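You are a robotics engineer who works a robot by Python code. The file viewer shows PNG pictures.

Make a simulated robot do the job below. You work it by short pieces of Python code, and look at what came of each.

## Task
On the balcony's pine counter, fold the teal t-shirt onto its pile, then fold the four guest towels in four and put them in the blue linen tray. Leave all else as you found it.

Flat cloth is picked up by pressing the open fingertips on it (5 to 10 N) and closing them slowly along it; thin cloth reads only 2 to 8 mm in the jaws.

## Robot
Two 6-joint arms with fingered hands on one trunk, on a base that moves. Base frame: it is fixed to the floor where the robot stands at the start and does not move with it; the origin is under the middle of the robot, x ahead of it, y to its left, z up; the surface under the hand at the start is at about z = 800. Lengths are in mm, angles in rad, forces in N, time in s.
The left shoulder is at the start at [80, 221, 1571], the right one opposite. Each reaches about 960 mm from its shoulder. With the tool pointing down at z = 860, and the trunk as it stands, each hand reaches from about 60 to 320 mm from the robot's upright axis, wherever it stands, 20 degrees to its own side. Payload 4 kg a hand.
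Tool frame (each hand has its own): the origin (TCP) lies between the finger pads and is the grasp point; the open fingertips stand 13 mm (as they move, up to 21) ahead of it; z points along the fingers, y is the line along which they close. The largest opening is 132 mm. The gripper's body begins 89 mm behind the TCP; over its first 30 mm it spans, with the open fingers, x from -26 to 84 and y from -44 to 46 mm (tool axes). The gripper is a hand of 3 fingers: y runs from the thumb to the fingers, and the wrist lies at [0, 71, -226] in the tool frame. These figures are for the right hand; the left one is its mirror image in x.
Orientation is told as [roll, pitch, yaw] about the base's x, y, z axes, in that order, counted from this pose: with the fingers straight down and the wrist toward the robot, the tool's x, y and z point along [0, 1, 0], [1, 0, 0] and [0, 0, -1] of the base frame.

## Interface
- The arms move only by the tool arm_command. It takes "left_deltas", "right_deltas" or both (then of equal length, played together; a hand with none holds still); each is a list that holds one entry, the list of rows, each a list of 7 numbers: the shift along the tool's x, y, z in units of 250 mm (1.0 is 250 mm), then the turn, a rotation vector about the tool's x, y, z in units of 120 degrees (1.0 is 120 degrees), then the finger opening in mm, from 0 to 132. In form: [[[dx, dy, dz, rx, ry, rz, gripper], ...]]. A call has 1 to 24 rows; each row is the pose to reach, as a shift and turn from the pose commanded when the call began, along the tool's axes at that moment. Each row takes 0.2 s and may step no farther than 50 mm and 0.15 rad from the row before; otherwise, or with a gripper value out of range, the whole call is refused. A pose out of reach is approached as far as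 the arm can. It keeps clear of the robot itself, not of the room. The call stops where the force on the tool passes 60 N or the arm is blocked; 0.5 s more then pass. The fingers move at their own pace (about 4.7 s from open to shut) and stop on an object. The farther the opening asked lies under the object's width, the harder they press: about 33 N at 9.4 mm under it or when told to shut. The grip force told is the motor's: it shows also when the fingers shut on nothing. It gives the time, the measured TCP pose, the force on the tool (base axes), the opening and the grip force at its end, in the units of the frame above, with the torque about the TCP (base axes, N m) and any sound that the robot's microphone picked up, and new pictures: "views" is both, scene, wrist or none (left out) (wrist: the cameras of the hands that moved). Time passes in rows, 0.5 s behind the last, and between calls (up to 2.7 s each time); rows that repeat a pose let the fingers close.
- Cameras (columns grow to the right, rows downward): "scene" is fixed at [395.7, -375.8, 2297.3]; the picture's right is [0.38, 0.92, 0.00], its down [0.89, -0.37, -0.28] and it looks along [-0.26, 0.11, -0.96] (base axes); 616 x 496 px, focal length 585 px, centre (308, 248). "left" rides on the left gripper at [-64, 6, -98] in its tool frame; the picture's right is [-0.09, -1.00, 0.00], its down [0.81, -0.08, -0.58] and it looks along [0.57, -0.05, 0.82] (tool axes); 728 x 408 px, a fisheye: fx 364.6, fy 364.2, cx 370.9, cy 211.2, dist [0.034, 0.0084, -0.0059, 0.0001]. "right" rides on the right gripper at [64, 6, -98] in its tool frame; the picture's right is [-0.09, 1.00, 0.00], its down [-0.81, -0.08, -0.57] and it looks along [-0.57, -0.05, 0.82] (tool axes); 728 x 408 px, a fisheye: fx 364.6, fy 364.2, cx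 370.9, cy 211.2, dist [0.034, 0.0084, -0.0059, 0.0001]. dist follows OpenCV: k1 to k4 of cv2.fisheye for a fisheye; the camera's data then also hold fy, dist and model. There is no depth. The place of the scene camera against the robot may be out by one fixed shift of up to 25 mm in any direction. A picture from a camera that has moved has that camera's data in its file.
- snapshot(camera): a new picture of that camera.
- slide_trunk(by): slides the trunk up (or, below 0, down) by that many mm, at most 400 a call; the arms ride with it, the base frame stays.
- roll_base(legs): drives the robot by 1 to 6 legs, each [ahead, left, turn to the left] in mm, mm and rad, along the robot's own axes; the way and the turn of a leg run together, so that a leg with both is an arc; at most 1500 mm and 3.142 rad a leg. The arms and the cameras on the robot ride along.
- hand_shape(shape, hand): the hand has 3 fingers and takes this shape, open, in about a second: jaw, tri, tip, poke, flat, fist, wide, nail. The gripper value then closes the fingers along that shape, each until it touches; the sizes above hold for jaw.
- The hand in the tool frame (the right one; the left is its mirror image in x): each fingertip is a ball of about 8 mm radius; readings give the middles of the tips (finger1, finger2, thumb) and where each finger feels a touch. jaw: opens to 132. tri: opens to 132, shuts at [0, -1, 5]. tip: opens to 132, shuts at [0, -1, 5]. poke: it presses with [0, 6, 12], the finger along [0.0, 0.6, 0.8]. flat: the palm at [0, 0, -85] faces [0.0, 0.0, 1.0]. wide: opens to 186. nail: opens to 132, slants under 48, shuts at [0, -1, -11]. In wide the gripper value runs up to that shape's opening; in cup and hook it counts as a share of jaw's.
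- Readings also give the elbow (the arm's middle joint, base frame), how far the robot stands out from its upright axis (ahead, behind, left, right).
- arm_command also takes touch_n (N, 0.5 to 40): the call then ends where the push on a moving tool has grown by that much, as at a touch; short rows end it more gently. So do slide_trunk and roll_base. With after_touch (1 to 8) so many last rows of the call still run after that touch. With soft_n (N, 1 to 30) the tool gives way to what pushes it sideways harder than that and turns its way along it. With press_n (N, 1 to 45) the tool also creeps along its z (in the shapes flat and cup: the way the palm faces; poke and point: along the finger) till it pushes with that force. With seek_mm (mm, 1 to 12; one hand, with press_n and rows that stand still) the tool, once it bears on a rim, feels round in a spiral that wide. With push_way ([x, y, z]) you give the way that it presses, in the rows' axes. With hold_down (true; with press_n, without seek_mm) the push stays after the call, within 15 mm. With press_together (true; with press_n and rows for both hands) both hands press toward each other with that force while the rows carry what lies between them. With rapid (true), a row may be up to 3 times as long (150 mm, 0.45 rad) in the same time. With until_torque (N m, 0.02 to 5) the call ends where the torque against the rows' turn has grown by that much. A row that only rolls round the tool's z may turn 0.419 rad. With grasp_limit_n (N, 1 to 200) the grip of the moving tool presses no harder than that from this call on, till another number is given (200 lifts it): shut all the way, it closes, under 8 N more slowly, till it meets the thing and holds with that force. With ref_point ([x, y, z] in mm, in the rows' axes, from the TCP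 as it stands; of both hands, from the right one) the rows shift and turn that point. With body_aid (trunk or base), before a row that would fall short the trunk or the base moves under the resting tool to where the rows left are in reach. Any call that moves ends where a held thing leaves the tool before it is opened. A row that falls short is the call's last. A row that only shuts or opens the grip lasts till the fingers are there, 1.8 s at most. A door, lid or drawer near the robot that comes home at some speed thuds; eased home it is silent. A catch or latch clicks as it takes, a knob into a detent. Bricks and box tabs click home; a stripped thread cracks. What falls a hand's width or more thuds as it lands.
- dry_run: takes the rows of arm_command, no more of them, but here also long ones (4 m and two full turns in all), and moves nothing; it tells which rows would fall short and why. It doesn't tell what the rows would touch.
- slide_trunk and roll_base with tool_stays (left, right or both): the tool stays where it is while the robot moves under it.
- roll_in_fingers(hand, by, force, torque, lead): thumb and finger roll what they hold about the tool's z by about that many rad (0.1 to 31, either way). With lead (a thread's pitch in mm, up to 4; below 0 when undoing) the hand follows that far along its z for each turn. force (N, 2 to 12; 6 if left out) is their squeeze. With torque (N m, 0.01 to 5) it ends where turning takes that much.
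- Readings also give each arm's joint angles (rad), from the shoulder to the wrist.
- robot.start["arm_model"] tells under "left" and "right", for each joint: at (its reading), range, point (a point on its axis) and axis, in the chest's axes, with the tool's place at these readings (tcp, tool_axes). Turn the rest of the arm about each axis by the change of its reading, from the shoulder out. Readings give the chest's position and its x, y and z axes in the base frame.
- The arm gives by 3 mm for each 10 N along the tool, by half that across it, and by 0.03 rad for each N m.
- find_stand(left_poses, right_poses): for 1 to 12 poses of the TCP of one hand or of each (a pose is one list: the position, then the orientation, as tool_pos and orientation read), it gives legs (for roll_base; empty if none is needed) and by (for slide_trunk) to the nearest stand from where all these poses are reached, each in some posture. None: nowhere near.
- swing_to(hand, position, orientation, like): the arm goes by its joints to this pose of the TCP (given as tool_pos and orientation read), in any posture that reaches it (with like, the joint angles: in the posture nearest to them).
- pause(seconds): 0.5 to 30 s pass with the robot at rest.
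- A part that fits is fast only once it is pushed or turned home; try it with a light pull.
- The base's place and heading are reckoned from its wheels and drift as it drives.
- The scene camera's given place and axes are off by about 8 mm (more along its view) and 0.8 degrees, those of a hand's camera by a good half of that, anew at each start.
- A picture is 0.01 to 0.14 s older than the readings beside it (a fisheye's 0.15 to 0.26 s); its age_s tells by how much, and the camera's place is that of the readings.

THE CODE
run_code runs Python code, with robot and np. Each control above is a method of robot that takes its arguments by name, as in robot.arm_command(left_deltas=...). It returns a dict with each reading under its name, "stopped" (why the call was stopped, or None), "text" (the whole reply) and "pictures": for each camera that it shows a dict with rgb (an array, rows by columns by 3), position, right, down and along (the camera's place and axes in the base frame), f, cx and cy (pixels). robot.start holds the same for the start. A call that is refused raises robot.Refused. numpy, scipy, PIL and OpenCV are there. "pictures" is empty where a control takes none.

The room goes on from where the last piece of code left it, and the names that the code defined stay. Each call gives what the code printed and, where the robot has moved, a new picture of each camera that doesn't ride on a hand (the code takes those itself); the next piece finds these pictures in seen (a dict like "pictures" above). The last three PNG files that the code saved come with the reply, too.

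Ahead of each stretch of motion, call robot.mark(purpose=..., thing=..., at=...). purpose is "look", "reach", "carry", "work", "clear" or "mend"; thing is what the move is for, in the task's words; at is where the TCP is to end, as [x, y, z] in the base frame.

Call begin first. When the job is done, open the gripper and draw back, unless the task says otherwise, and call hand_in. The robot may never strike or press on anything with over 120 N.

Request:
begin()

```text
The code runs in /workdir/runs/start0.
time_s: 0.0
left_tool_pos: [490.4, 20.5, 900.1]
left_orientation: [0.0, 0.002, 0.0]
left_force: [0.0, 0.0, 0.0]
left_moment: [0.0, 0.0, 0.0]
left_grip_width: 132.0
left_finger_force: 0.1
left_shape: jaw
left_fingertips: [[-11.3, 74.4, 4.9], [10.7, 73.7, 4.2], [0.1, -74.9, 3.4]]
left_joint angles: [-0.394, 0.457, 0.0, 0.848, 0.269, -1.951, 0.41]
left_elbow: [264.0, 144.0, 1251.0]
right_tool_pos: [561.2, -383.6, 947.7]
right_orientation: [0.0, 0.002, 0.0]
right_force: [0.0, 0.0, 0.0]
right_moment: [0.0, 0.0, 0.0]
right_grip_width: 132.0
right_finger_force: 0.1
right_shape: jaw
right_fingertips: [[12.1, 74.1, 5.3], [-12.1, 73.9, 5.5], [0.0, -74.9, 3.6]]
right_joint angles: [0.286, 0.623, 0.0, 0.716, -0.202, -2.007, -0.309]
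right_elbow: [319.0, -291.0, 1288.0]
trunk travel left (down, up): [-823.0, 17.0]
robot x, y, heading: [-0.3, 1.8, -0.001]
stands out: [700.0, 290.0, 310.0, 430.0]
chest position: [2.7, -1.0, 1572.9]
chest axes: [[1.0, 0.0, -0.0017], [0.0, 1.0, 0.0007], [0.0017, -0.0007, 1.0]]
at 0 s; pictures: scene
```

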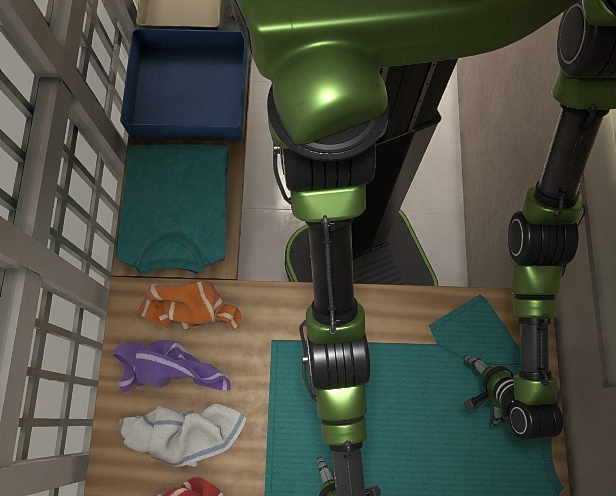

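```python
import numpy as np, json
from PIL import Image
print(robot.start.keys())
for k,v in robot.start.items():
    if k not in ('pictures','text'): print(k, v)
def save(p,name,scale=2):
    im=Image.fromarray(p['rgb'].astype(np.uint8))
    im=im.resize((im.width*scale,im.height*scale),Image.LANCZOS)
    im.save(name)
P={}
for c in ['scene','left','right']:
    r=robot.snapshot(camera=c)
    p=r['pictures'][c]; P[c]=p
    print(c,{k:v for k,v in p.items() if k!='rgb'})
    save(p,c+'.png')
```

```text
dict_keys(['stopped', 'text', 'time_s', 'left_tool_pos', 'left_orientation', 'left_force', 'left_moment', 'left_grip_width', 'left_finger_force', 'left_shape', 'left_fingertips', 'left_joint angles', 'left_elbow', 'right_tool_pos', 'right_orientation', 'right_force', 'right_moment', 'right_grip_width', 'right_finger_force', 'right_shape', 'right_fingertips', 'right_joint angles', 'right_elbow', 'trunk travel left (down, up)', 'robot x, y, heading', 'stands out', 'chest position', 'chest axes', 'pictures', 'arm_model'])
stopped None
time_s 0.0
left_tool_pos [490.4, 20.5, 900.1]
left_orientation [0.0, 0.002, 0.0]
left_force [0.0, 0.0, 0.0]
left_moment [0.0, 0.0, 0.0]
left_grip_width 132.0
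left_finger_force 0.1
left_shape jaw
left_fingertips [[-11.3, 74.4, 4.9], [10.7, 73.7, 4.2], [0.1, -74.9, 3.4]]
left_joint angles [-0.394, 0.457, 0.0, 0.848, 0.269, -1.951, 0.41]
left_elbow [264.0, 144.0, 1251.0]
right_tool_pos [561.2, -383.6, 947.7]
right_orientation [0.0, 0.002, 0.0]
right_force [0.0, 0.0, 0.0]
right_moment [0.0, 0.0, 0.0]
right_grip_width 132.0
right_finger_force 0.1
right_shape jaw
right_fingertips [[12.1, 74.1, 5.3], [-12.1, 73.9, 5.5], [0.0, -74.9, 3.6]]
right_joint angles [0.286, 0.623, 0.0, 0.716, -0.202, -2.007, -0.309]
right_elbow [319.0, -291.0, 1288.0]
trunk travel left (down, up) [-823.0, 17.0]
robot x, y, heading [-0.3, 1.8, -0.001]
stands out [700.0, 290.0, 310.0, 430.0]
chest position [2.7, -1.0, 1572.9]
chest axes [[1.0, 0.0, -0.0017], [0.0, 1.0, 0.0007], [0.0017, -0.0007, 1.0]]
arm_model {'left': {'at': [-0.39479, 0.45658, 0.0, 0.84858, 0.26913, -1.9511, 0.41033], 'range': [[-1.8675, 1.8675], [-1.15192, 2.16421], [0.0, 0.0], [0.03491, 2.56563], [-2.86234, 2.86234], [-2.00713, 2.00713], [-3.00197, 3.00197]], 'point': [[77.1, 221.9, 101.5], [77.3, 221.9, -2.1], [123.3, 202.7, -103.0], [261.9, 145.0, -321.6], [350.3, 108.1, -386.7], [557.6, 21.8, -447.4], [512.7, 21.8, -501.1]], 'axis': [[-0.0017, 0.0007, 1.0], [-0.3846, -0.9231, -0.0001], [0.0, 0.0, 0.0], [-0.3846, -0.9231, -0.0001], [-0.8912, 0.3712, 0.2608], [-0.3067, -0.9166, 0.2566], [0.6412, 0.0002, 0.7674]], 'slides': [False, False, False, False, False, False, False], 'tcp': [487.3, 21.7, -673.1], 'tool_axes': [[0.0006, 1.0, -0.0008], [1.0, -0.0006, 0.002], [0.002, -0.0008, -1.0]]}, 'right': {'at': [0.28676, 0.62273, 0.0, 0.71541, -0.20159, -2.0073, -0.3084], 'range': [[-1.8675, 1.8675], [-1.15192, 2.16421], [0.0, 0.0], [0.03491, 2.56563], [-2.86234, 2.86234], [-2.00713, 2.00713], [-3.00197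, 3.00197]], 'point': [[77.1, -219.7, 101.8], [77.3, -219.8, -1.8], [140.4, -238.4, -93.1], [317.1, -290.6, -283.8], [411.0, -318.3, -345.8], [628.1, -382.3, -399.0], [583.3, -382.3, -452.8]], 'axis': [[0.0017, -0.0007, -1.0], [-0.2829, -0.9592, 0.0001], [0.0, 0.0, 0.0], [-0.2829, -0.9592, 0.0001], [0.9337, -0.2754, -0.2289], [-0.2332, -0.9527, 0.1951], [-0.641, -0.0003, -0.7675]], 'slides': [False, False, False, False, False, False, False], 'tcp': [557.9, -382.4, -624.8], 'tool_axes': [[0.0001, 1.0, -0.0005], [1.0, -0.0001, 0.0023], [0.0023, -0.0005, -1.0]]}}
scene {'position': array([ 395.7, -375.8, 2297.3]), 'right': array([0.3814, 0.9244, 0.    ]), 'down': array([ 0.8879, -0.3663, -0.2783]), 'along': array([-0.2572,  0.1061, -0.9605]), 'f': 585.3, 'cx': 308.0, 'cy': 248.0, 'age_s': 0.079}
left {'position': array([496.9, -43.6, 997.5]), 'right': array([-0.9958, -0.0916,  0.0014]), 'down': array([-0.074 ,  0.8148,  0.575 ]), 'along': array([-0.0538,  0.5725, -0.8182]), 'f': 364.6, 'cx': 370.9, 'cy': 211.2, 'fy': 364.2, 'dist': array([ 0.034 ,  0.0084, -0.0059,  0.0001]), 'model': 'fisheye', 'age_s': 0.217}
right {'position': array([ 567.3, -318.3, 1045.6]), 'right': array([ 0.9957, -0.0933, -0.0013]), 'down': array([-0.0756, -0.8143,  0.5754]), 'along': array([-0.0547, -0.5729, -0.8179]), 'f': 364.6, 'cx': 370.9, 'cy': 211.2, 'fy': 364.2, 'dist': array([ 0.034 ,  0.0084, -0.0059,  0.0001]), 'model': 'fisheye', 'age_s': 0.234}
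at 0 s; pictures: scene.png, left.png, right.png
```

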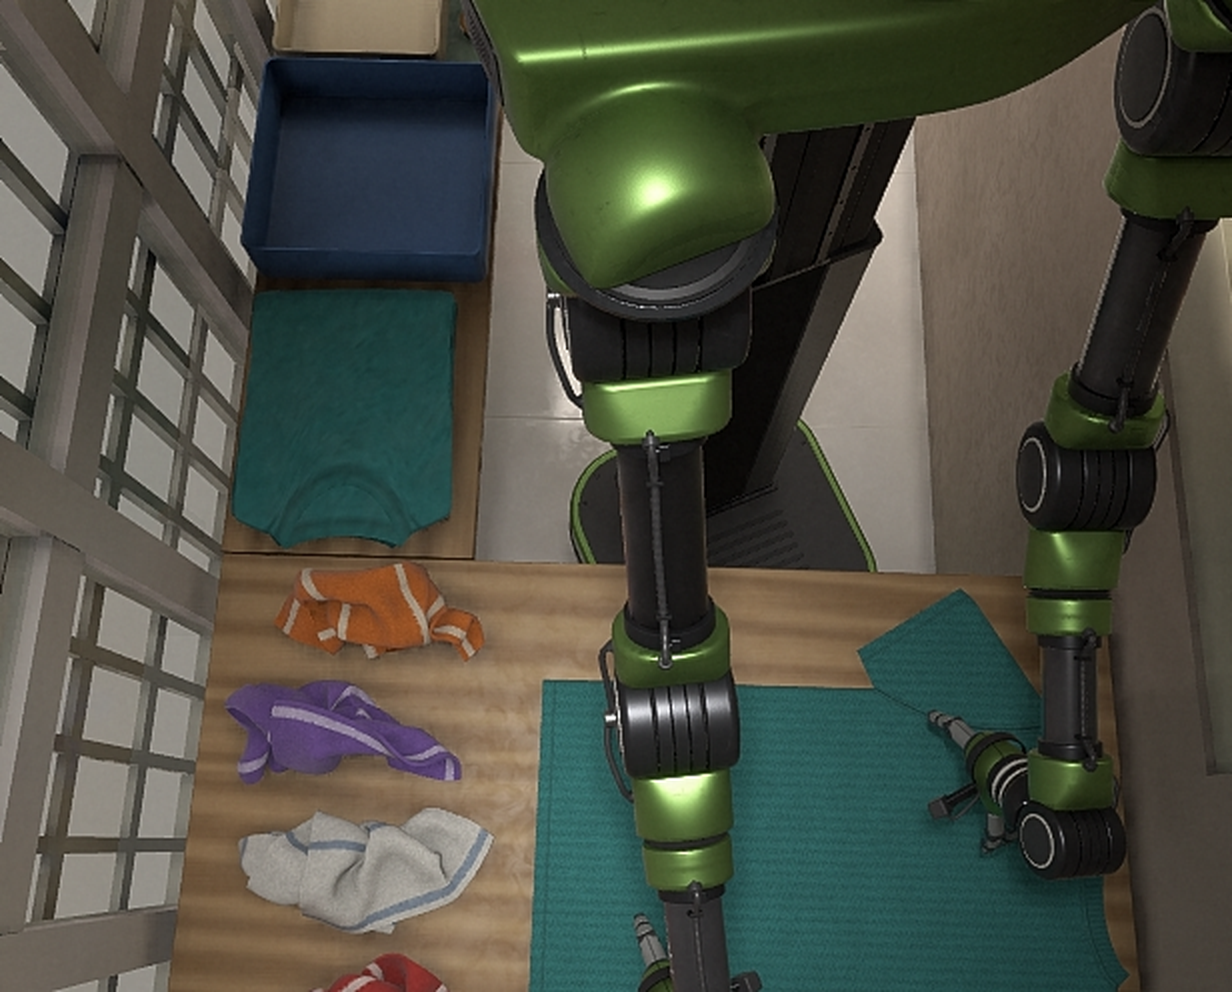

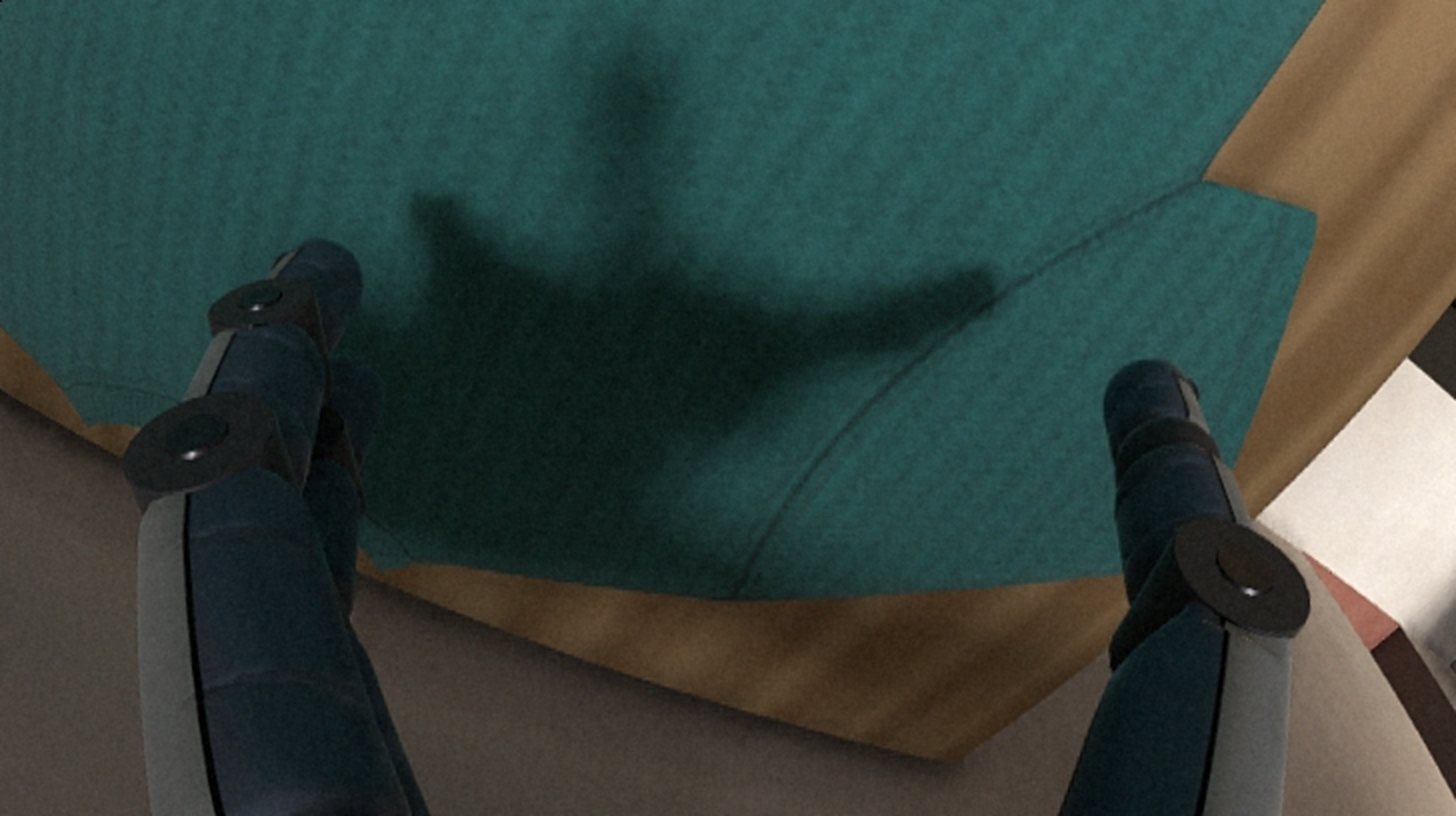

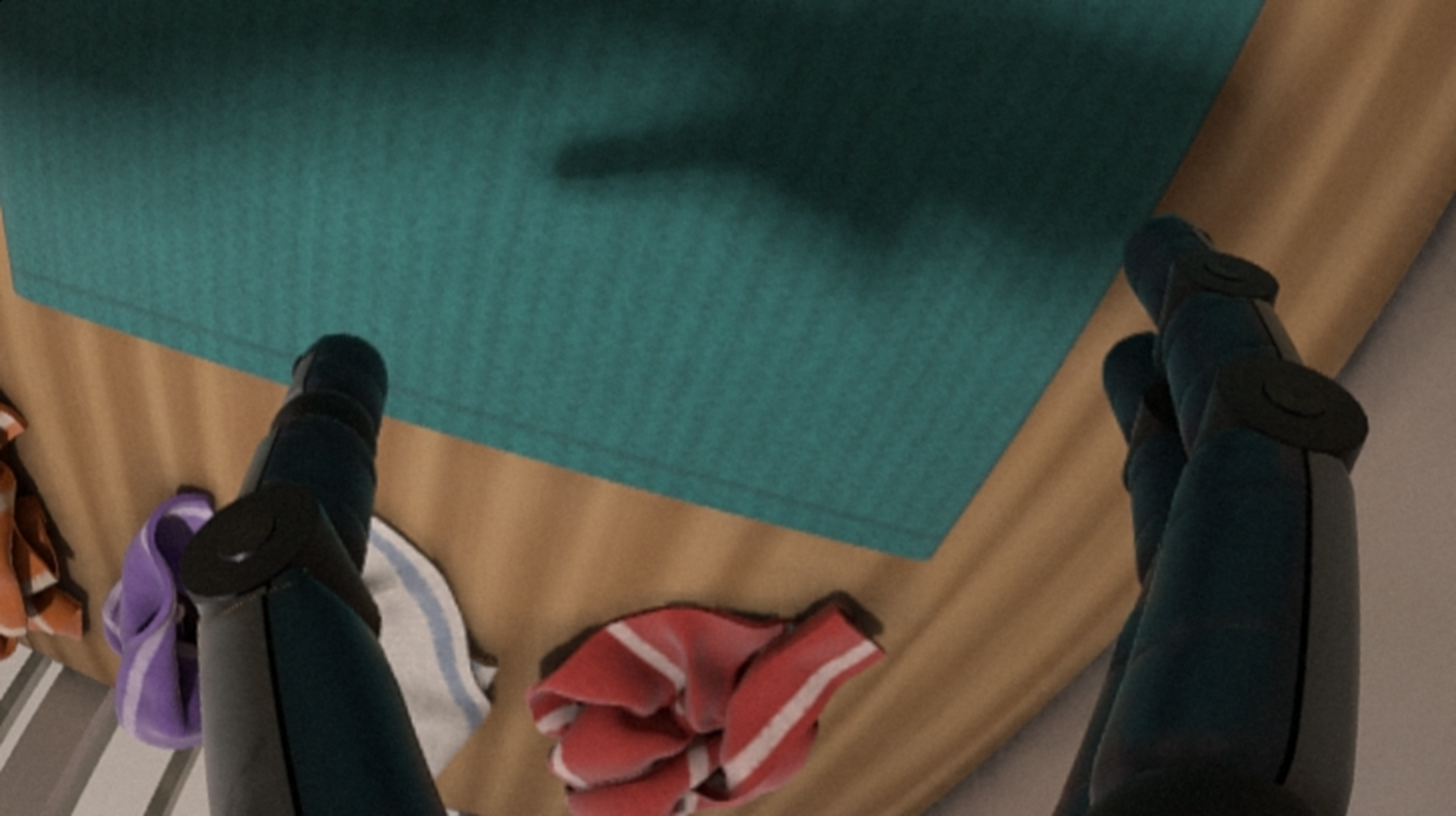

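```python
import cv2
from PIL import ImageDraw
from scipy.spatial.transform import Rotation as Rot
def proj(p,X):
    X=np.asarray(X,float)
    d=X-p['position']
    x=d@p['right']; y=d@p['down']; z=d@p['along']
    if p.get('model')=='fisheye':
        r=np.hypot(x,y); th=np.arctan2(r,z); k=p['dist']
        td=th*(1+k[0]*th**2+k[1]*th**4+k[2]*th**6+k[3]*th**8)
        s=td/np.maximum(r,1e-9)
        u=p['cx']+p['f']*x*s; v=p['cy']+p['fy']*y*s
        u=np.where(th>1.4,-1e4,u)
    else:
        u=p['cx']+p['f']*x/z; v=p['cy']+p['f']*y/z
    return np.stack([u,v],-1)
def ray(p,u,v):
    if p.get('model')=='fisheye':
        a=(u-p['cx'])/p['f']; b=(v-p['cy'])/p['fy']; td=np.hypot(a,b); k=p['dist']; th=td
        for i in range(20): th=td/(1+k[0]*th**2+k[1]*th**4+k[2]*th**6+k[3]*th**8)
        s=np.sin(th)/max(td,1e-9)
        d=a*s*p['right']+b*s*p['down']+np.cos(th)*p['along']
    else:
        d=(u-p['cx'])/p['f']*p['right']+(v-p['cy'])/p['f']*p['down']+p['along']
    return d/np.linalg.norm(d)
def bp(p,u,v,z=800):
    d=ray(p,u,v); t=(z-p['position'][2])/d[2]; return p['position']+t*d
S=P['scene']
for n,(u,v) in dict(front_l=(222,553),front_r=(1020,575),hem_near=(543,680),armpit=(875,688),sl1=(858,652),sl2=(962,590),neck=(1130,975),left_far=(170,985),right_far=(1138,985),corner=(474,558),sidefar=(500,100)).items():
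    print(n,bp(S,u/2,v/2).round(0))
for n,(u,v) in dict(armpit=(1203,180),sl1=(1315,212),shoulder=(735,600),neck1=(380,568),neck2=(85,425),corner=(955,762)).items():
    print('L',n,bp(P['left'],u/2,v/2).round(0))
for n,(u,v) in dict(hemnear=(15,293),hemfar=(930,560),back1=(1456,200),back2=(925,810)).items():
    print('R',n,bp(P['right'],u/2,v/2).round(0))
```

```text
front_l [-131. -718.  800.]
front_r [295. 236. 800.]
hem_near [ 185. -389.  800.]
armpit [355.  -3. 800.]
sl1 [306.  -3. 800.]
sl2 [284. 157. 800.]
neck [777. 129. 800.]
left_far [ 352. -931.  800.]
right_far [790. 132. 800.]
corner [   2. -415.  800.]
sidefar [-633. -137.  800.]
L armpit [351.  -9. 800.]
L sl1 [300.  -9. 800.]
L shoulder [479. 183. 800.]
L neck1 [631. 184. 800.]
L neck2 [773. 122. 800.]
L corner [341. 319. 800.]
R hemnear [ 188. -375.  800.]
R hemfar [ 635. -581.  800.]
R back1 [ 892. -395.  800.]
R back2 [ 660. -877.  800.]
at 0 s; pictures: none, as the robot has not moved
```

```python
TH=-np.radians(24.1)
EA=np.array([np.cos(TH),np.sin(TH),0]); EB=np.array([-np.sin(TH),np.cos(TH),0]); EZ=np.array([0,0,1.])
def W(a,b,z=800): return a*EA+b*EB+z*EZ
def C(X): X=np.asarray(X,float); return np.array([X@EA,X@EB,X[2]])
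def ortho(p,ar,br,z=800,res=1.5,grid=100,name=None):
    # image: up = +a, left = +b
    A=np.arange(ar[1],ar[0],-res); B=np.arange(br[1],br[0],-res)
    AA,BB=np.meshgrid(A,B,indexing='ij')
    X=AA[...,None]*EA+BB[...,None]*EB+z*EZ
    uv=proj(p,X).astype(np.float32)
    im=cv2.remap(p['rgb'].astype(np.uint8),uv[...,0],uv[...,1],cv2.INTER_CUBIC)
    I=Image.fromarray(im); 
    if grid:
        d=ImageDraw.Draw(I,'RGBA')
        for a in range(int(np.ceil(ar[0]/grid)*grid),int(ar[1])+1,grid):
            y=(ar[1]-a)/res; d.line([(0,y),(I.width,y)],fill=(255,255,0,70)); d.text((2,y+1),str(a),fill=(255,255,0,255))
        for b in range(int(np.ceil(br[0]/grid)*grid),int(br[1])+1,grid):
            x=(br[1]-b)/res; d.line([(x,0),(x,I.height)],fill=(255,255,0,70)); d.text((x+2,2),str(b),fill=(255,255,0,255))
    if name: I.save(name)
    return I
ortho(S,(-700,900),(-900,600),name='o1.png')
ortho(P['left'],(100,1000),(-900,600),name='o2.png')
ortho(P['right'],(100,1000),(-900,600),name='o3.png')
print(C(robot.start['left_tool_pos']),C(robot.start['right_tool_pos']),C(S['position']))
```

```text
[439.28310608 218.9583584  900.1       ] [ 668.91810487 -121.00813602  947.7       ] [ 514.65907094 -181.46672063 2297.3       ]
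at 0 s; pictures: o1.png, o2.png, o3.png
```

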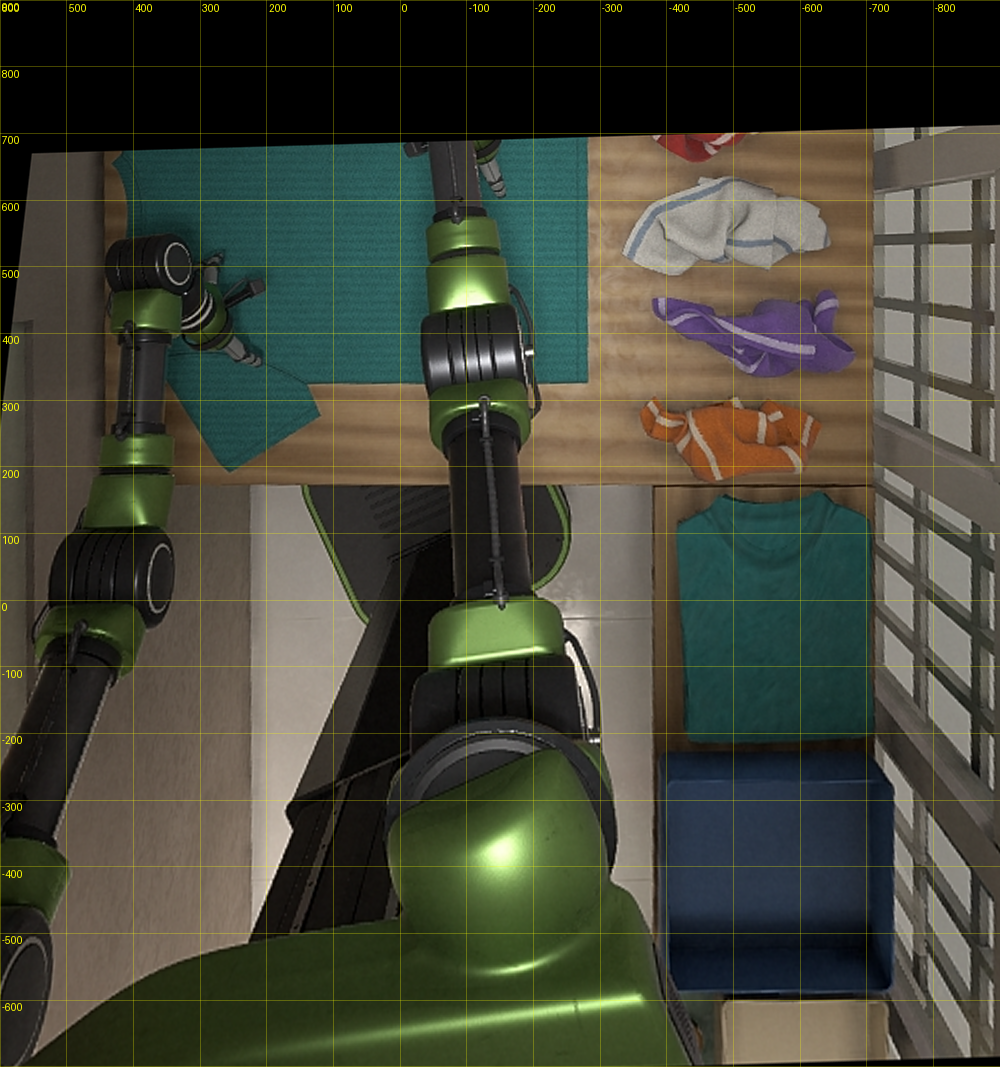

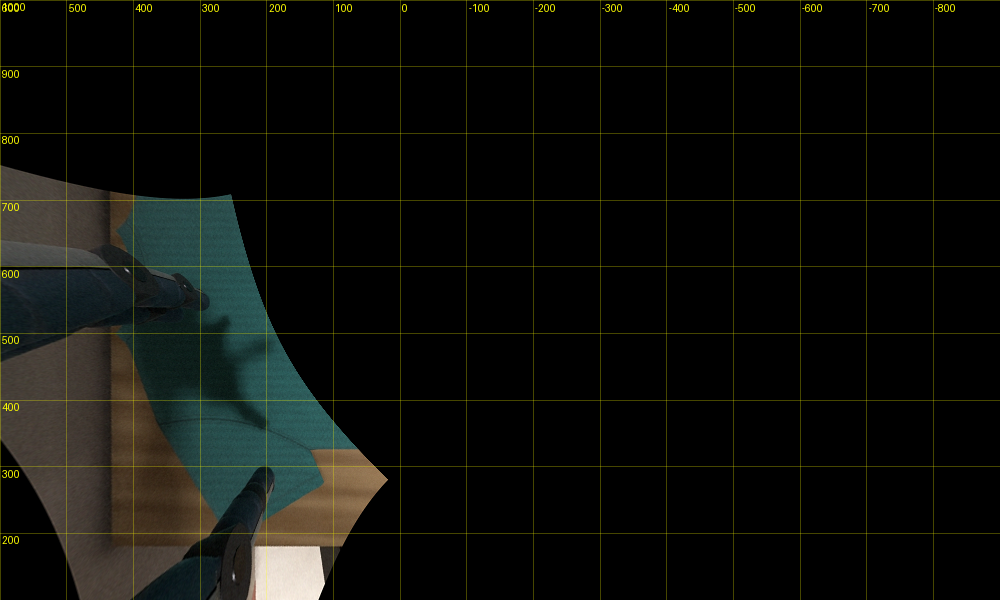

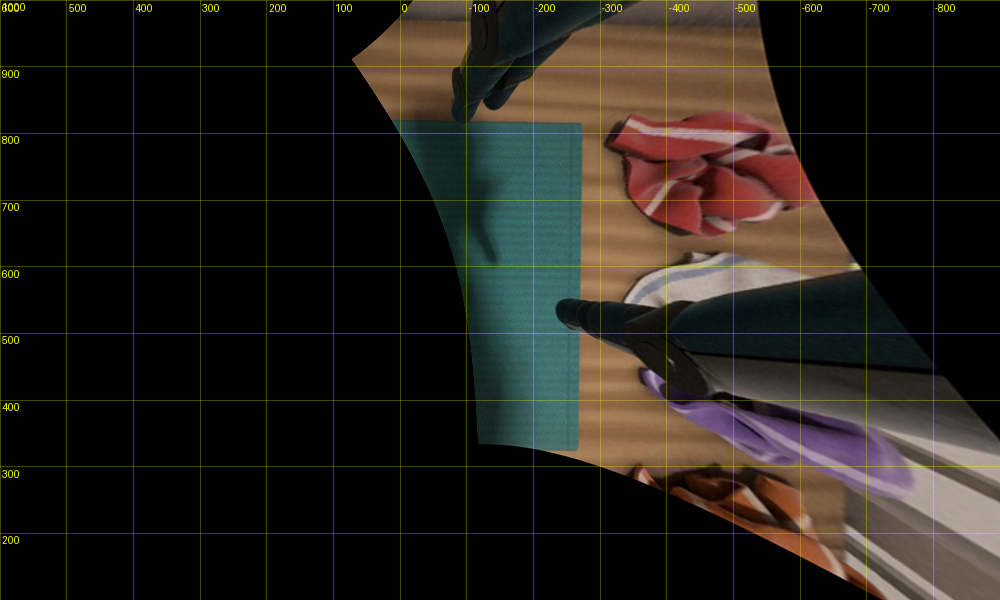

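```python
import time
AM=robot.start['arm_model']
R0=np.array([[0,1,0],[1,0,0],[0,0,-1.]]).T  # columns: tool axes
def rotm(ax,t):
    ax=np.asarray(ax,float); x,y,z=ax/np.linalg.norm(ax)
    K=np.array([[0,-z,y],[z,0,-x],[-y,x,0]]); return np.eye(3)+np.sin(t)*K+(1-np.cos(t))*K@K
JI=[0,1,3,4,5,6]
def fk(h,q):
    m=AM[h]; R=np.eye(3); t=np.zeros(3); pts=[];axs=[]
    for i in JI:
        p=np.array(m['point'][i]); ax=np.array(m['axis'][i])
        pts.append(R@p+t); axs.append(R@ax)
        Ri=rotm(ax,q[i]-m['at'][i]); t=t+R@(p-Ri@p); R=R@Ri
    return R@np.array(m['tcp'])+t, R@np.array(m['tool_axes']).T, np.array(pts), np.array(axs)
def ik(h,pos,Rt,q0,it=60):
    m=AM[h]; q=np.array(q0,float); rg=np.array(m['range'])
    for k in range(it):
        p,R,pts,axs=fk(h,q)
        e=np.r_[pos-p,200*Rot.from_matrix(Rt@R.T).as_rotvec()]
        if np.linalg.norm(e)<0.3: break
        J=np.vstack([np.cross(axs,p-pts).T,200*axs.T])
        dq=J.T@np.linalg.solve(J@J.T+25*np.eye(6),e)
        s=np.abs(dq).max()
        if s>0.3: dq*=0.3/s
        q[JI]+=dq; q=np.clip(q,rg[:,0],rg[:,1])
    return q,np.linalg.norm(e)
for h in ['left','right']:
    for q in ([0,0,0,0,0,0,0],):
        p,R,pts,axs=fk(h,q); print(h,p.round(),R.round(2),pts.round(),axs.round(2),sep='\n')
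for z in (0,150,300):
    print(z,[C(bp(S,u/2,v/2,z)).round() for u,v in [(875,570),(800,420),(572,510),(612,452),(585,560)]],[bp(S,u/2,v/2,z).round() for u,v in [(875,570),(800,420),(572,510),(612,452),(585,560)]])
im=Image.fromarray(S['rgb']); im.crop((260,0,480,300)).resize((880,1200),Image.LANCZOS).save('a.png')
im.crop((80,0,280,290)).resize((800,1160),Image.LANCZOS).save('b.png')
im.crop((90,270,280,496)).resize((950,1130),Image.LANCZOS).save('c.png')
```

```text
left
[ 170.  221. -937.]
[[-0.    0.77  0.64]
 [ 1.    0.   -0.  ]
 [-0.    0.64 -0.77]]
[[  77.  222.  102.]
 [  77.  222.   -2.]
 [ 116.  222. -377.]
 [  78.  222. -487.]
 [  79.  221. -719.]
 [  79.  221. -789.]]
[[-0.  0.  1.]
 [ 0. -1.  0.]
 [ 0. -1.  0.]
 [-0.  0.  1.]
 [ 0. -1.  0.]
 [-0.  0.  1.]]
right
[ 170. -220. -937.]
[[-0.    0.77  0.64]
 [ 1.    0.   -0.  ]
 [-0.    0.64 -0.77]]
[[  77. -220.  102.]
 [  77. -220.   -2.]
 [ 116. -220. -377.]
 [  78. -220. -486.]
 [  79. -220. -719.]
 [  79. -220. -789.]]
[[ 0. -0. -1.]
 [-0. -1.  0.]
 [-0. -1.  0.]
 [ 0. -0. -1.]
 [ 0. -1.  0.]
 [ 0. -0. -1.]]
0 [array([-11., 323.,   0.]), array([-326.,  177.,    0.]), array([-118., -290.,    0.]), array([-245., -212.,    0.]), array([ -15., -259.,    0.])] [array([122., 299.,   0.]), array([-226.,  295.,    0.]), array([-226., -216.,    0.]), array([-310.,  -94.,    0.]), array([-119., -231.,    0.])]
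150 [array([ 23., 290., 150.]), array([-272.,  154.,  150.]), array([ -77., -283.,  150.]), array([-195., -210.,  150.]), array([  20., -254.,  150.])] [array([140., 255., 150.]), array([-185.,  251.,  150.]), array([-186., -227.,  150.]), array([-264., -112.,  150.]), array([ -86., -240.,  150.])]
300 [array([ 57., 257., 300.]), array([-217.,  130.,  300.]), array([ -36., -276.,  300.]), array([-146., -208.,  300.]), array([  54., -249.,  300.])] [array([157., 211., 300.]), array([-145.,  207.,  300.]), array([-145., -237.,  300.]), array([-218., -130.,  300.]), array([ -52., -250.,  300.])]
at 0 s; pictures: a.png, b.png, c.png
```

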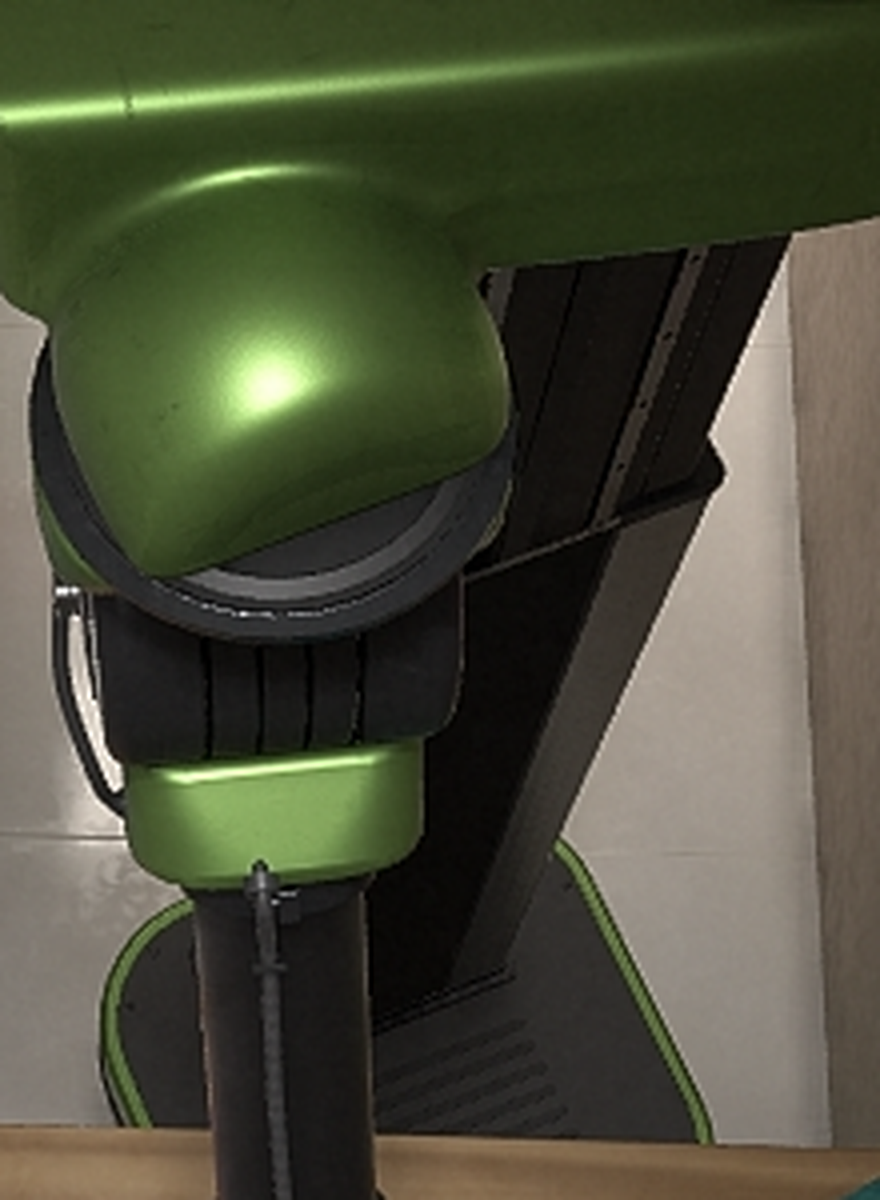

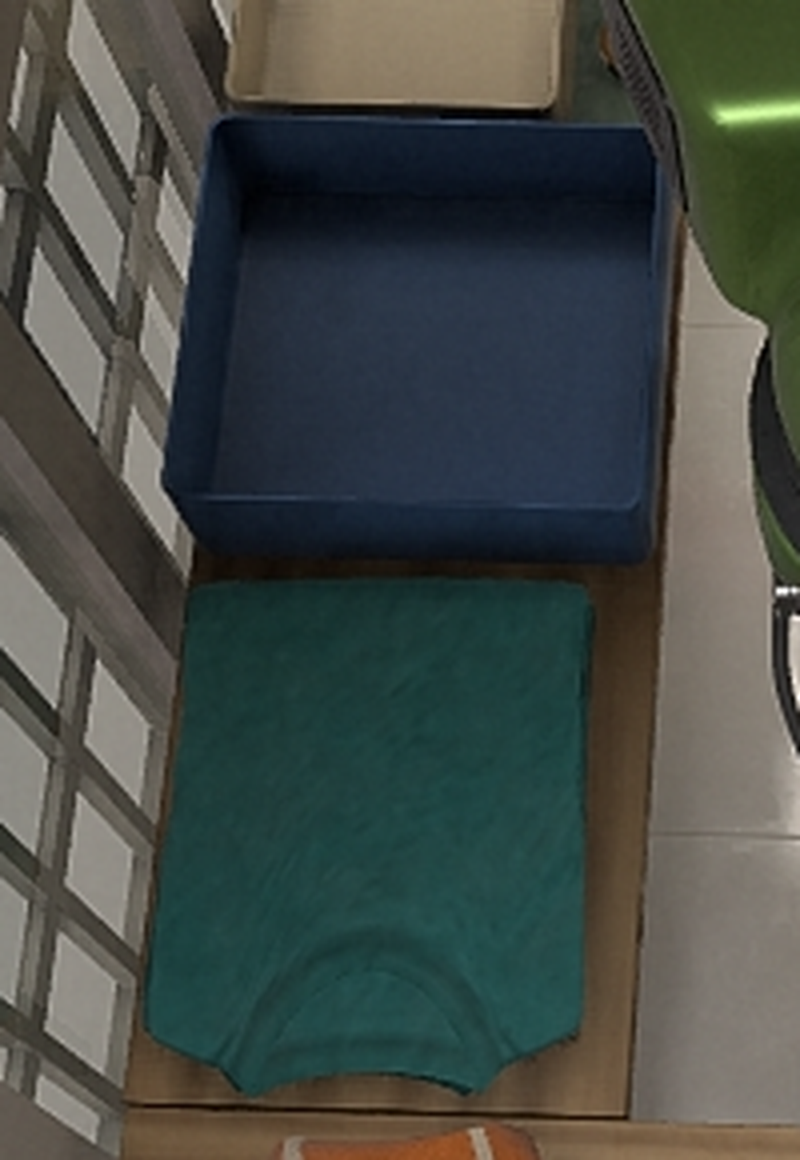

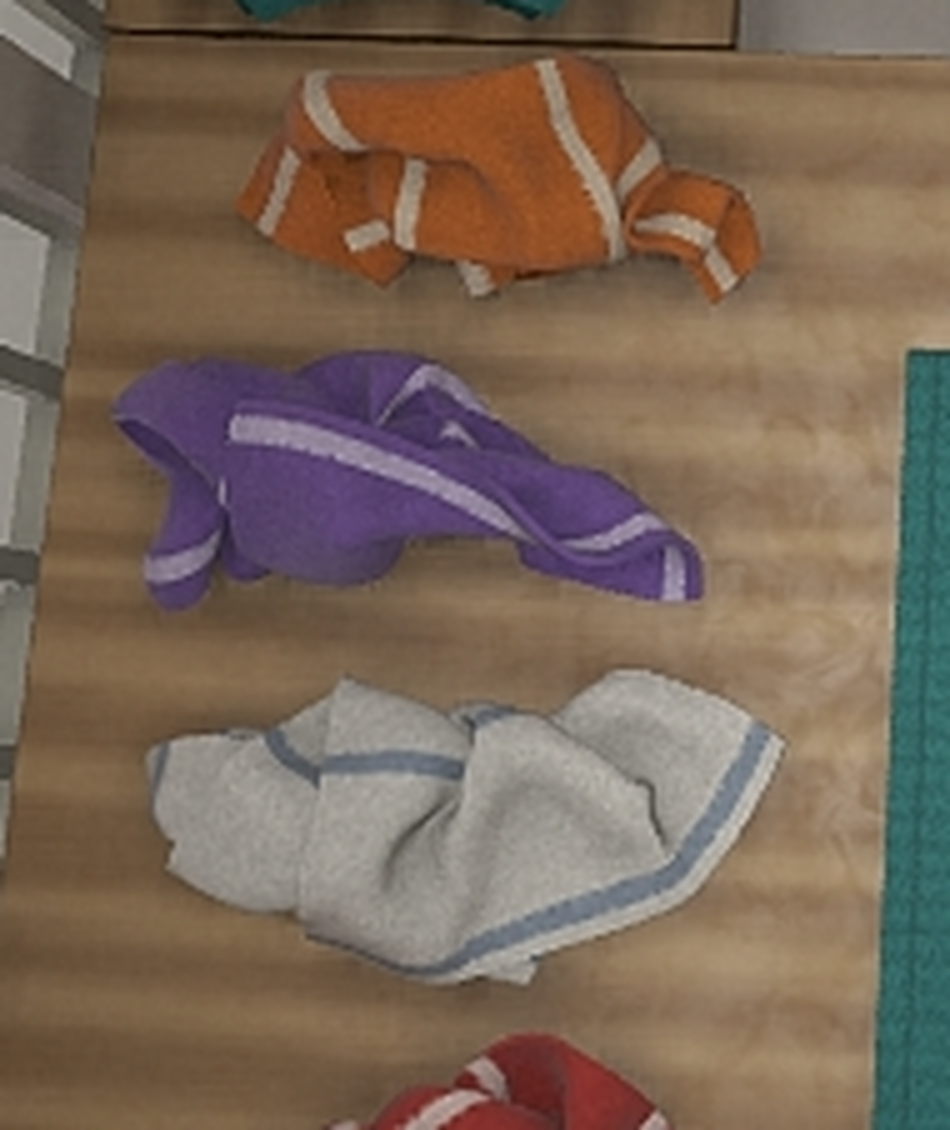

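```python
from scipy.spatial.transform import Slerp
RC=np.stack([EA,EB,EZ],1)   # counter->base
def Rz(t): return rotm([0,0,1],t)
def RT(psi,la=0,lb=0):
    """tool orientation in counter frame: y axis at psi deg, hand body leaning toward (la,lb) deg"""
    R=Rz(np.radians(psi))@R0
    l=np.hypot(la,lb)
    if l>1e-6: R=rotm(np.cross([0,0,1],[la,lb,0]),np.radians(l))@R
    return R
ST={'r':robot.start}
def upd(r): 
    if 'left_tool_pos' in r: ST['r']=r
    return r
def cur(h):
    r=ST['r']; o=r[h+'_orientation']
    return RC.T@np.array(r[h+'_tool_pos']), RC.T@Rot.from_euler('xyz',o).as_matrix()@R0
def curq(h): return np.array(ST['r'][h+'_joint angles'],float)
def stand():
    r=ST['r']; c=RC.T@np.array(r['chest position']); return (c[0],c[1],np.degrees(r['robot x, y, heading'][2]-TH),c[2])
def ikc(h,p,R,st,q0):
    Rb=Rz(np.radians(st[2])); c=np.array([st[0],st[1],st[3]])
    q,e=ik(h,Rb.T@(np.array(p,float)-c),Rb.T@R,q0)
    return q,e
def body(h,q,st):
    Rb=Rz(np.radians(st[2])); c=np.array([st[0],st[1],st[3]])
    p,R,pts,axs=fk(h,q); p=Rb@p+c; R=Rb@R; pts=pts@Rb.T+c
    sx=1 if h=='right' else -1
    segs=[(pts[1],pts[2],55),(pts[2],pts[3],55),(pts[3],pts[4],42),(pts[4],pts[4],60),(pts[4],pts[5],45),(pts[5],p+R@[0,0,-110],45),(p+R@[0,0,-110],p+R@[0,0,-25],28),(p+R@[sx*64,6,-105],p+R@[sx*64,6,-105],28)]
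    return [(a+(b-a)*t,r) for a,b,r in segs for t in np.linspace(0,1,7)]
def clear(bl,br):
    A=np.array([x[0] for x in bl]);ra=np.array([x[1] for x in bl]);B=np.array([x[0] for x in br]);rb=np.array([x[1] for x in br])
    return (np.linalg.norm(A[:,None]-B[None],axis=2)-ra[:,None]-rb[None]).min()
def room(b):
    A=np.array([x[0] for x in b]);r=np.array([x[1] for x in b])
    return dict(L=round((435-A[:,1]-r).min()),B=round((960-A[:,0]-r).min()),W=round((A[:,1]+712-r).min()),Z=round((A[:,2]-795-r)[np.r_[0:42,49:56]].min()))
def margin(h,q):
    rg=np.array(AM[h]['range']); return np.minimum(q-rg[:,0],rg[:,1]-q)[JI].min()
def seed(h,p,R,st):
    best=None
    for q5,q7 in [(0,0),(1,1.5),(-1,-1.5),(1,-1.5),(-1,1.5),(0,2.5),(0,-2.5)]:
        q,e=ikc(h,p,R,st,[0,0.4,0,1.2,q5,-1.2,q7])
        if q[5]>0: e+=2
        if best is None or e<best[1]-0.3: best=(q,e)
    return best
def test(poses,st,q0=None,verbose=True):
    q=dict(q0) if q0 else {}; ok=True
    for P_ in poses:
        out=[];B={}
        for h,(p,R) in P_.items():
            if h in q: q[h],e=ikc(h,p,R,st,q[h])
            else: q[h],e=seed(h,p,R,st)
            B[h]=body(h,q[h],st); ok&=e<3
            out.append(f"{h[0]} {np.round(p).astype(int)} e={e:.0f} q={q[h][JI].round(1)} m={margin(h,q[h]):.2f} {room(B[h])}")
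        if len(B)==2: out.append(f"clr {clear(B['left'],B['right']):.0f}")
        if verbose: print(' | '.join(out))
    return ok,q
print(stand())
for z in (1570,1450,1350):
    st=(0,0,24,z); print(st)
    test([{'left':([250,197,810],RT(-90)),'right':([345,-240,810],RT(90))},
          {'left':([436,197,980],RT(-90,10)),'right':([436,-240,890],RT(90,10))},
          {'left':([622,197,820],RT(-90,25)),'right':([527,-240,820],RT(90,25))}],st)
print([C(bp(S,260+u/4,v/4,z)).round() for u,v,z in [(512,970,210),(450,985,210),(720,480,900),(615,540,900)]])
print([(bp(S,260+u/4,v/4,z)).round() for u,v,z in [(512,970,210),(450,985,210),(720,480,900),(615,540,900)]])
```

```text
(np.float64(2.8729827389106006), np.float64(0.18965806579669664), np.float64(24.042704220486918), np.float64(1572.9))
(0, 0, 24, 1570)
l [250 197 810] e=0 q=[-0.8 -0.1  1.4 -0.6 -1.5 -1.1] m=0.48 {'L': 139, 'B': 650, 'W': 778, 'Z': 80} | r [ 345 -240  810] e=0 q=[ 0.4 -0.4  1.6 -0.7 -1.3 -1.3] m=0.75 {'L': 544, 'B': 555, 'W': 427, 'Z': 80} | clr 190
l [436 197 980] e=0 q=[-0.6  0.3  1.3 -0.7 -1.9 -1.5] m=0.14 {'L': 146, 'B': 425, 'W': 778, 'Z': 248} | r [ 436 -240  890] e=0 q=[ 0.4 -0.2  1.6 -0.7 -1.6 -1.6] m=0.40 {'L': 544, 'B': 425, 'W': 427, 'Z': 158} | clr 189
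l [622 197 820] e=192 q=[-0.6  0.9  0.1 -0.5 -1.5 -1.4] m=0.02 {'L': 146, 'B': 345, 'W': 802, 'Z': 190} | r [ 527 -240  820] e=0 q=[ 0.4  0.5  0.5 -0.7 -1.4 -1.5] m=0.47 {'L': 544, 'B': 278, 'W': 427, 'Z': 80} | clr 222
(0, 0, 24, 1450)
l [250 197 810] e=0 q=[-0.8 -0.2  1.8 -0.7 -1.8 -1.3] m=0.20 {'L': 126, 'B': 650, 'W': 778, 'Z': 80} | r [ 345 -240  810] e=0 q=[ 0.4 -0.5  2.  -0.7 -1.5 -1.5] m=0.50 {'L': 544, 'B': 555, 'W': 427, 'Z': 80} | clr 190
l [436 197 980] e=34 q=[-0.6  0.4  1.6 -0.8 -2.  -1.8] m=0.00 {'L': 146, 'B': 425, 'W': 777, 'Z': 249} | r [ 436 -240  890] e=0 q=[ 0.4 -0.2  2.  -0.7 -1.9 -1.8] m=0.13 {'L': 544, 'B': 425, 'W': 427, 'Z': 158} | clr 188
l [622 197 820] e=131 q=[-0.6  0.9  0.4 -0.6 -1.7 -1.5] m=0.29 {'L': 146, 'B': 301, 'W': 795, 'Z': 141} | r [ 527 -240  820] e=0 q=[ 0.4  0.2  1.2 -0.7 -1.8 -1.8] m=0.17 {'L': 544, 'B': 278, 'W': 427, 'Z': 80} | clr 201
(0, 0, 24, 1350)
l [250 197 810] e=9 q=[-0.8 -0.2  2.1 -0.7 -2.  -1.5] m=0.00 {'L': 128, 'B': 650, 'W': 778, 'Z': 80} | r [ 345 -240  810] e=0 q=[ 0.4 -0.5  2.3 -0.7 -1.7 -1.7] m=0.26 {'L': 544, 'B': 555, 'W': 427, 'Z': 80} | clr 190
l [436 197 980] e=89 q=[-0.6  0.5  1.7 -0.9 -2.  -2. ] m=0.00 {'L': 146, 'B': 421, 'W': 772, 'Z': 186} | r [ 436 -240  890] e=26 q=[ 0.4 -0.1  2.2 -0.8 -2.  -2.1] m=0.00 {'L': 544, 'B': 425, 'W': 423, 'Z': 121} | clr 184
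l [622 197 820] e=88 q=[-0.6  1.1  0.  -0.6 -1.7 -1.5] m=0.00 {'L': 146, 'B': 267, 'W': 791, 'Z': 113} | r [ 527 -240  820] e=13 q=[ 0.4  0.2  1.6 -0.8 -2.  -2. ] m=0.00 {'L': 544, 'B': 278, 'W': 425, 'Z': 79} | clr 190
[array([-120.,   98.,  210.]), array([-103.,   40.,  210.]), array([-254.,  146.,  900.]), array([-208.,   76.,  900.])]
[array([-69., 138., 210.]), array([-78.,  79., 210.]), array([-172.,  237.,  900.]), array([-159.,  154.,  900.])]
at 0 s; pictures: none, as the robot has not moved
```

```python
for zt in (1570,1450,1350,1250):
  for zz in (810,1000):
    print('trunk',zt,'z',zz,' r=',list(range(100,800,50)))
    for psi in (0,45,90,120,150,170):
        s=''
        for r in range(100,800,50):
            q,e=seed('right',[77+r,-220,zz],RT(psi),(0,0,0,zt))
            s+=' ok ' if e<1 else '  . '
        print('   psi %4d'%psi,s)
```

```text
trunk 1570 z 810  r= [100, 150, 200, 250, 300, 350, 400, 450, 500, 550, 600, 650, 700, 750]
   psi    0  ok  ok  ok  ok  ok  ok  ok   .   .   .   .   .   .   . 
   psi   45  ok  ok  ok  ok  ok  ok  ok   .   .   .   .   .   .   . 
   psi   90  ok  ok  ok  ok  ok  ok  ok  ok   .   .   .   .   .   . 
   psi  120  ok  ok  ok  ok  ok  ok  ok  ok  ok   .   .   .   .   . 
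   psi  150  ok  ok  ok  ok  ok  ok  ok  ok  ok   .   .   .   .   . 
   psi  170  ok  ok  ok  ok  ok  ok  ok  ok  ok  ok   .   .   .   . 
trunk 1570 z 1000  r= [100, 150, 200, 250, 300, 350, 400, 450, 500, 550, 600, 650, 700, 750]
   psi    0   .   .   .   .   .   .   .   .   .   .   .   .   .   . 
   psi   45   .   .   .   .   .   .   .   .   .  ok   .   .   .   . 
   psi   90  ok  ok  ok  ok  ok  ok  ok  ok  ok  ok  ok   .   .   . 
   psi  120  ok  ok  ok  ok  ok  ok  ok  ok  ok  ok  ok  ok   .   . 
   psi  150  ok  ok  ok  ok  ok  ok  ok  ok  ok  ok  ok  ok   .   . 
   psi  170  ok  ok  ok  ok  ok  ok  ok  ok  ok  ok  ok  ok  ok   . 
trunk 1450 z 810  r= [100, 150, 200, 250, 300, 350, 400, 450, 500, 550, 600, 650, 700, 750]
   psi    0   .   .   .   .   .   .   .   .  ok   .   .   .   .   . 
   psi   45   .   .   .   .   .   .   .  ok  ok   .   .   .   .   . 
   psi   90  ok  ok  ok  ok  ok  ok  ok  ok  ok  ok   .   .   .   . 
   psi  120  ok  ok  ok  ok  ok  ok  ok  ok  ok  ok  ok   .   .   . 
   psi  150  ok  ok  ok  ok  ok  ok  ok  ok  ok  ok  ok  ok   .   . 
   psi  170  ok  ok  ok  ok  ok  ok  ok  ok  ok  ok  ok  ok   .   . 
trunk 1450 z 1000  r= [100, 150, 200, 250, 300, 350, 400, 450, 500, 550, 600, 650, 700, 750]
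   psi    0   .   .   .   .   .   .   .   .   .   .   .   .   .   . 
   psi   45   .   .   .   .   .   .   .   .   .   .   .   .   .   . 
   psi   90   .   .   .   .   .   .   .   .  ok  ok  ok  ok   .   . 
   psi  120   .   .  ok  ok  ok  ok  ok  ok  ok  ok  ok  ok  ok   . 
   psi  150   .   .   .  ok  ok  ok  ok  ok  ok  ok  ok  ok  ok   . 
   psi  170   .   .   .  ok  ok  ok  ok  ok  ok  ok  ok  ok  ok  ok 
trunk 1350 z 810  r= [100, 150, 200, 250, 300, 350, 400, 450, 500, 550, 600, 650, 700, 750]
   psi    0   .   .   .   .   .   .   .   .   .   .   .   .   .   . 
   psi   45   .   .   .   .   .   .   .   .   .   .   .   .   .   . 
   psi   90   .  ok  ok  ok  ok  ok  ok  ok  ok  ok  ok   .   .   . 
   psi  120  ok  ok  ok  ok  ok  ok  ok  ok  ok  ok  ok  ok   .   . 
   psi  150  ok  ok  ok  ok  ok  ok  ok  ok  ok  ok  ok  ok  ok   . 
   psi  170  ok  ok  ok  ok  ok  ok  ok  ok  ok  ok  ok  ok  ok   . 
trunk 1350 z 1000  r= [100, 150, 200, 250, 300, 350, 400, 450, 500, 550, 600, 650, 700, 750]
   psi    0   .   .   .   .   .   .   .   .   .   .   .   .   .   . 
   psi   45   .   .   .   .   .   .   .   .   .   .   .   .   .   . 
   psi   90   .   .   .   .   .   .   .   .   .   .  ok  ok  ok   . 
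   psi  120   .   .   .   .   .   .   .  ok  ok  ok  ok  ok  ok   . 
   psi  150   .   .   .   .   .  ok  ok  ok  ok  ok  ok  ok  ok  ok 
   psi  170   .   .   .   .   .   .   .  ok  ok  ok  ok  ok  ok  ok 
trunk 1250 z 810  r= [100, 150, 200, 250, 300, 350, 400, 450, 500, 550, 600, 650, 700, 750]
   psi    0   .   .   .   .   .   .   .   .   .   .   .   .   .   . 
   psi   45   .   .   .   .   .   .   .   .   .   .   .   .   .   . 
   psi   90   .   .   .   .   .   .   .   .  ok  ok  ok  ok   .   . 
   psi  120   .   .   .  ok  ok  ok  ok  ok  ok  ok  ok  ok  ok   . 
   psi  150   .   .   .  ok  ok  ok  ok  ok  ok  ok  ok  ok  ok  ok 
   psi  170   .   .   .  ok  ok  ok  ok  ok  ok  ok  ok  ok  ok  ok 
trunk 1250 z 1000  r= [100, 150, 200, 250, 300, 350, 400, 450, 500, 550, 600, 650, 700, 750]
   psi    0   .   .   .   .   .   .   .   .   .   .   .   .   .   . 
   psi   45   .   .   .   .   .   .   .   .   .   .   .   .   .   . 
   psi   90   .   .   .   .   .   .   .   .   .   .   .   .  ok   . 
   psi  120   .   .   .   .   .   .   .   .   .   .  ok  ok  ok  ok 
   psi  150   .   .   .   .   .   .   .   .  ok  ok  ok  ok  ok  ok 
   psi  170   .   .   .   .   .   .   .   .   .   .   .  ok  ok  ok
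at 0 s; pictures: none, as the robot has not moved
```

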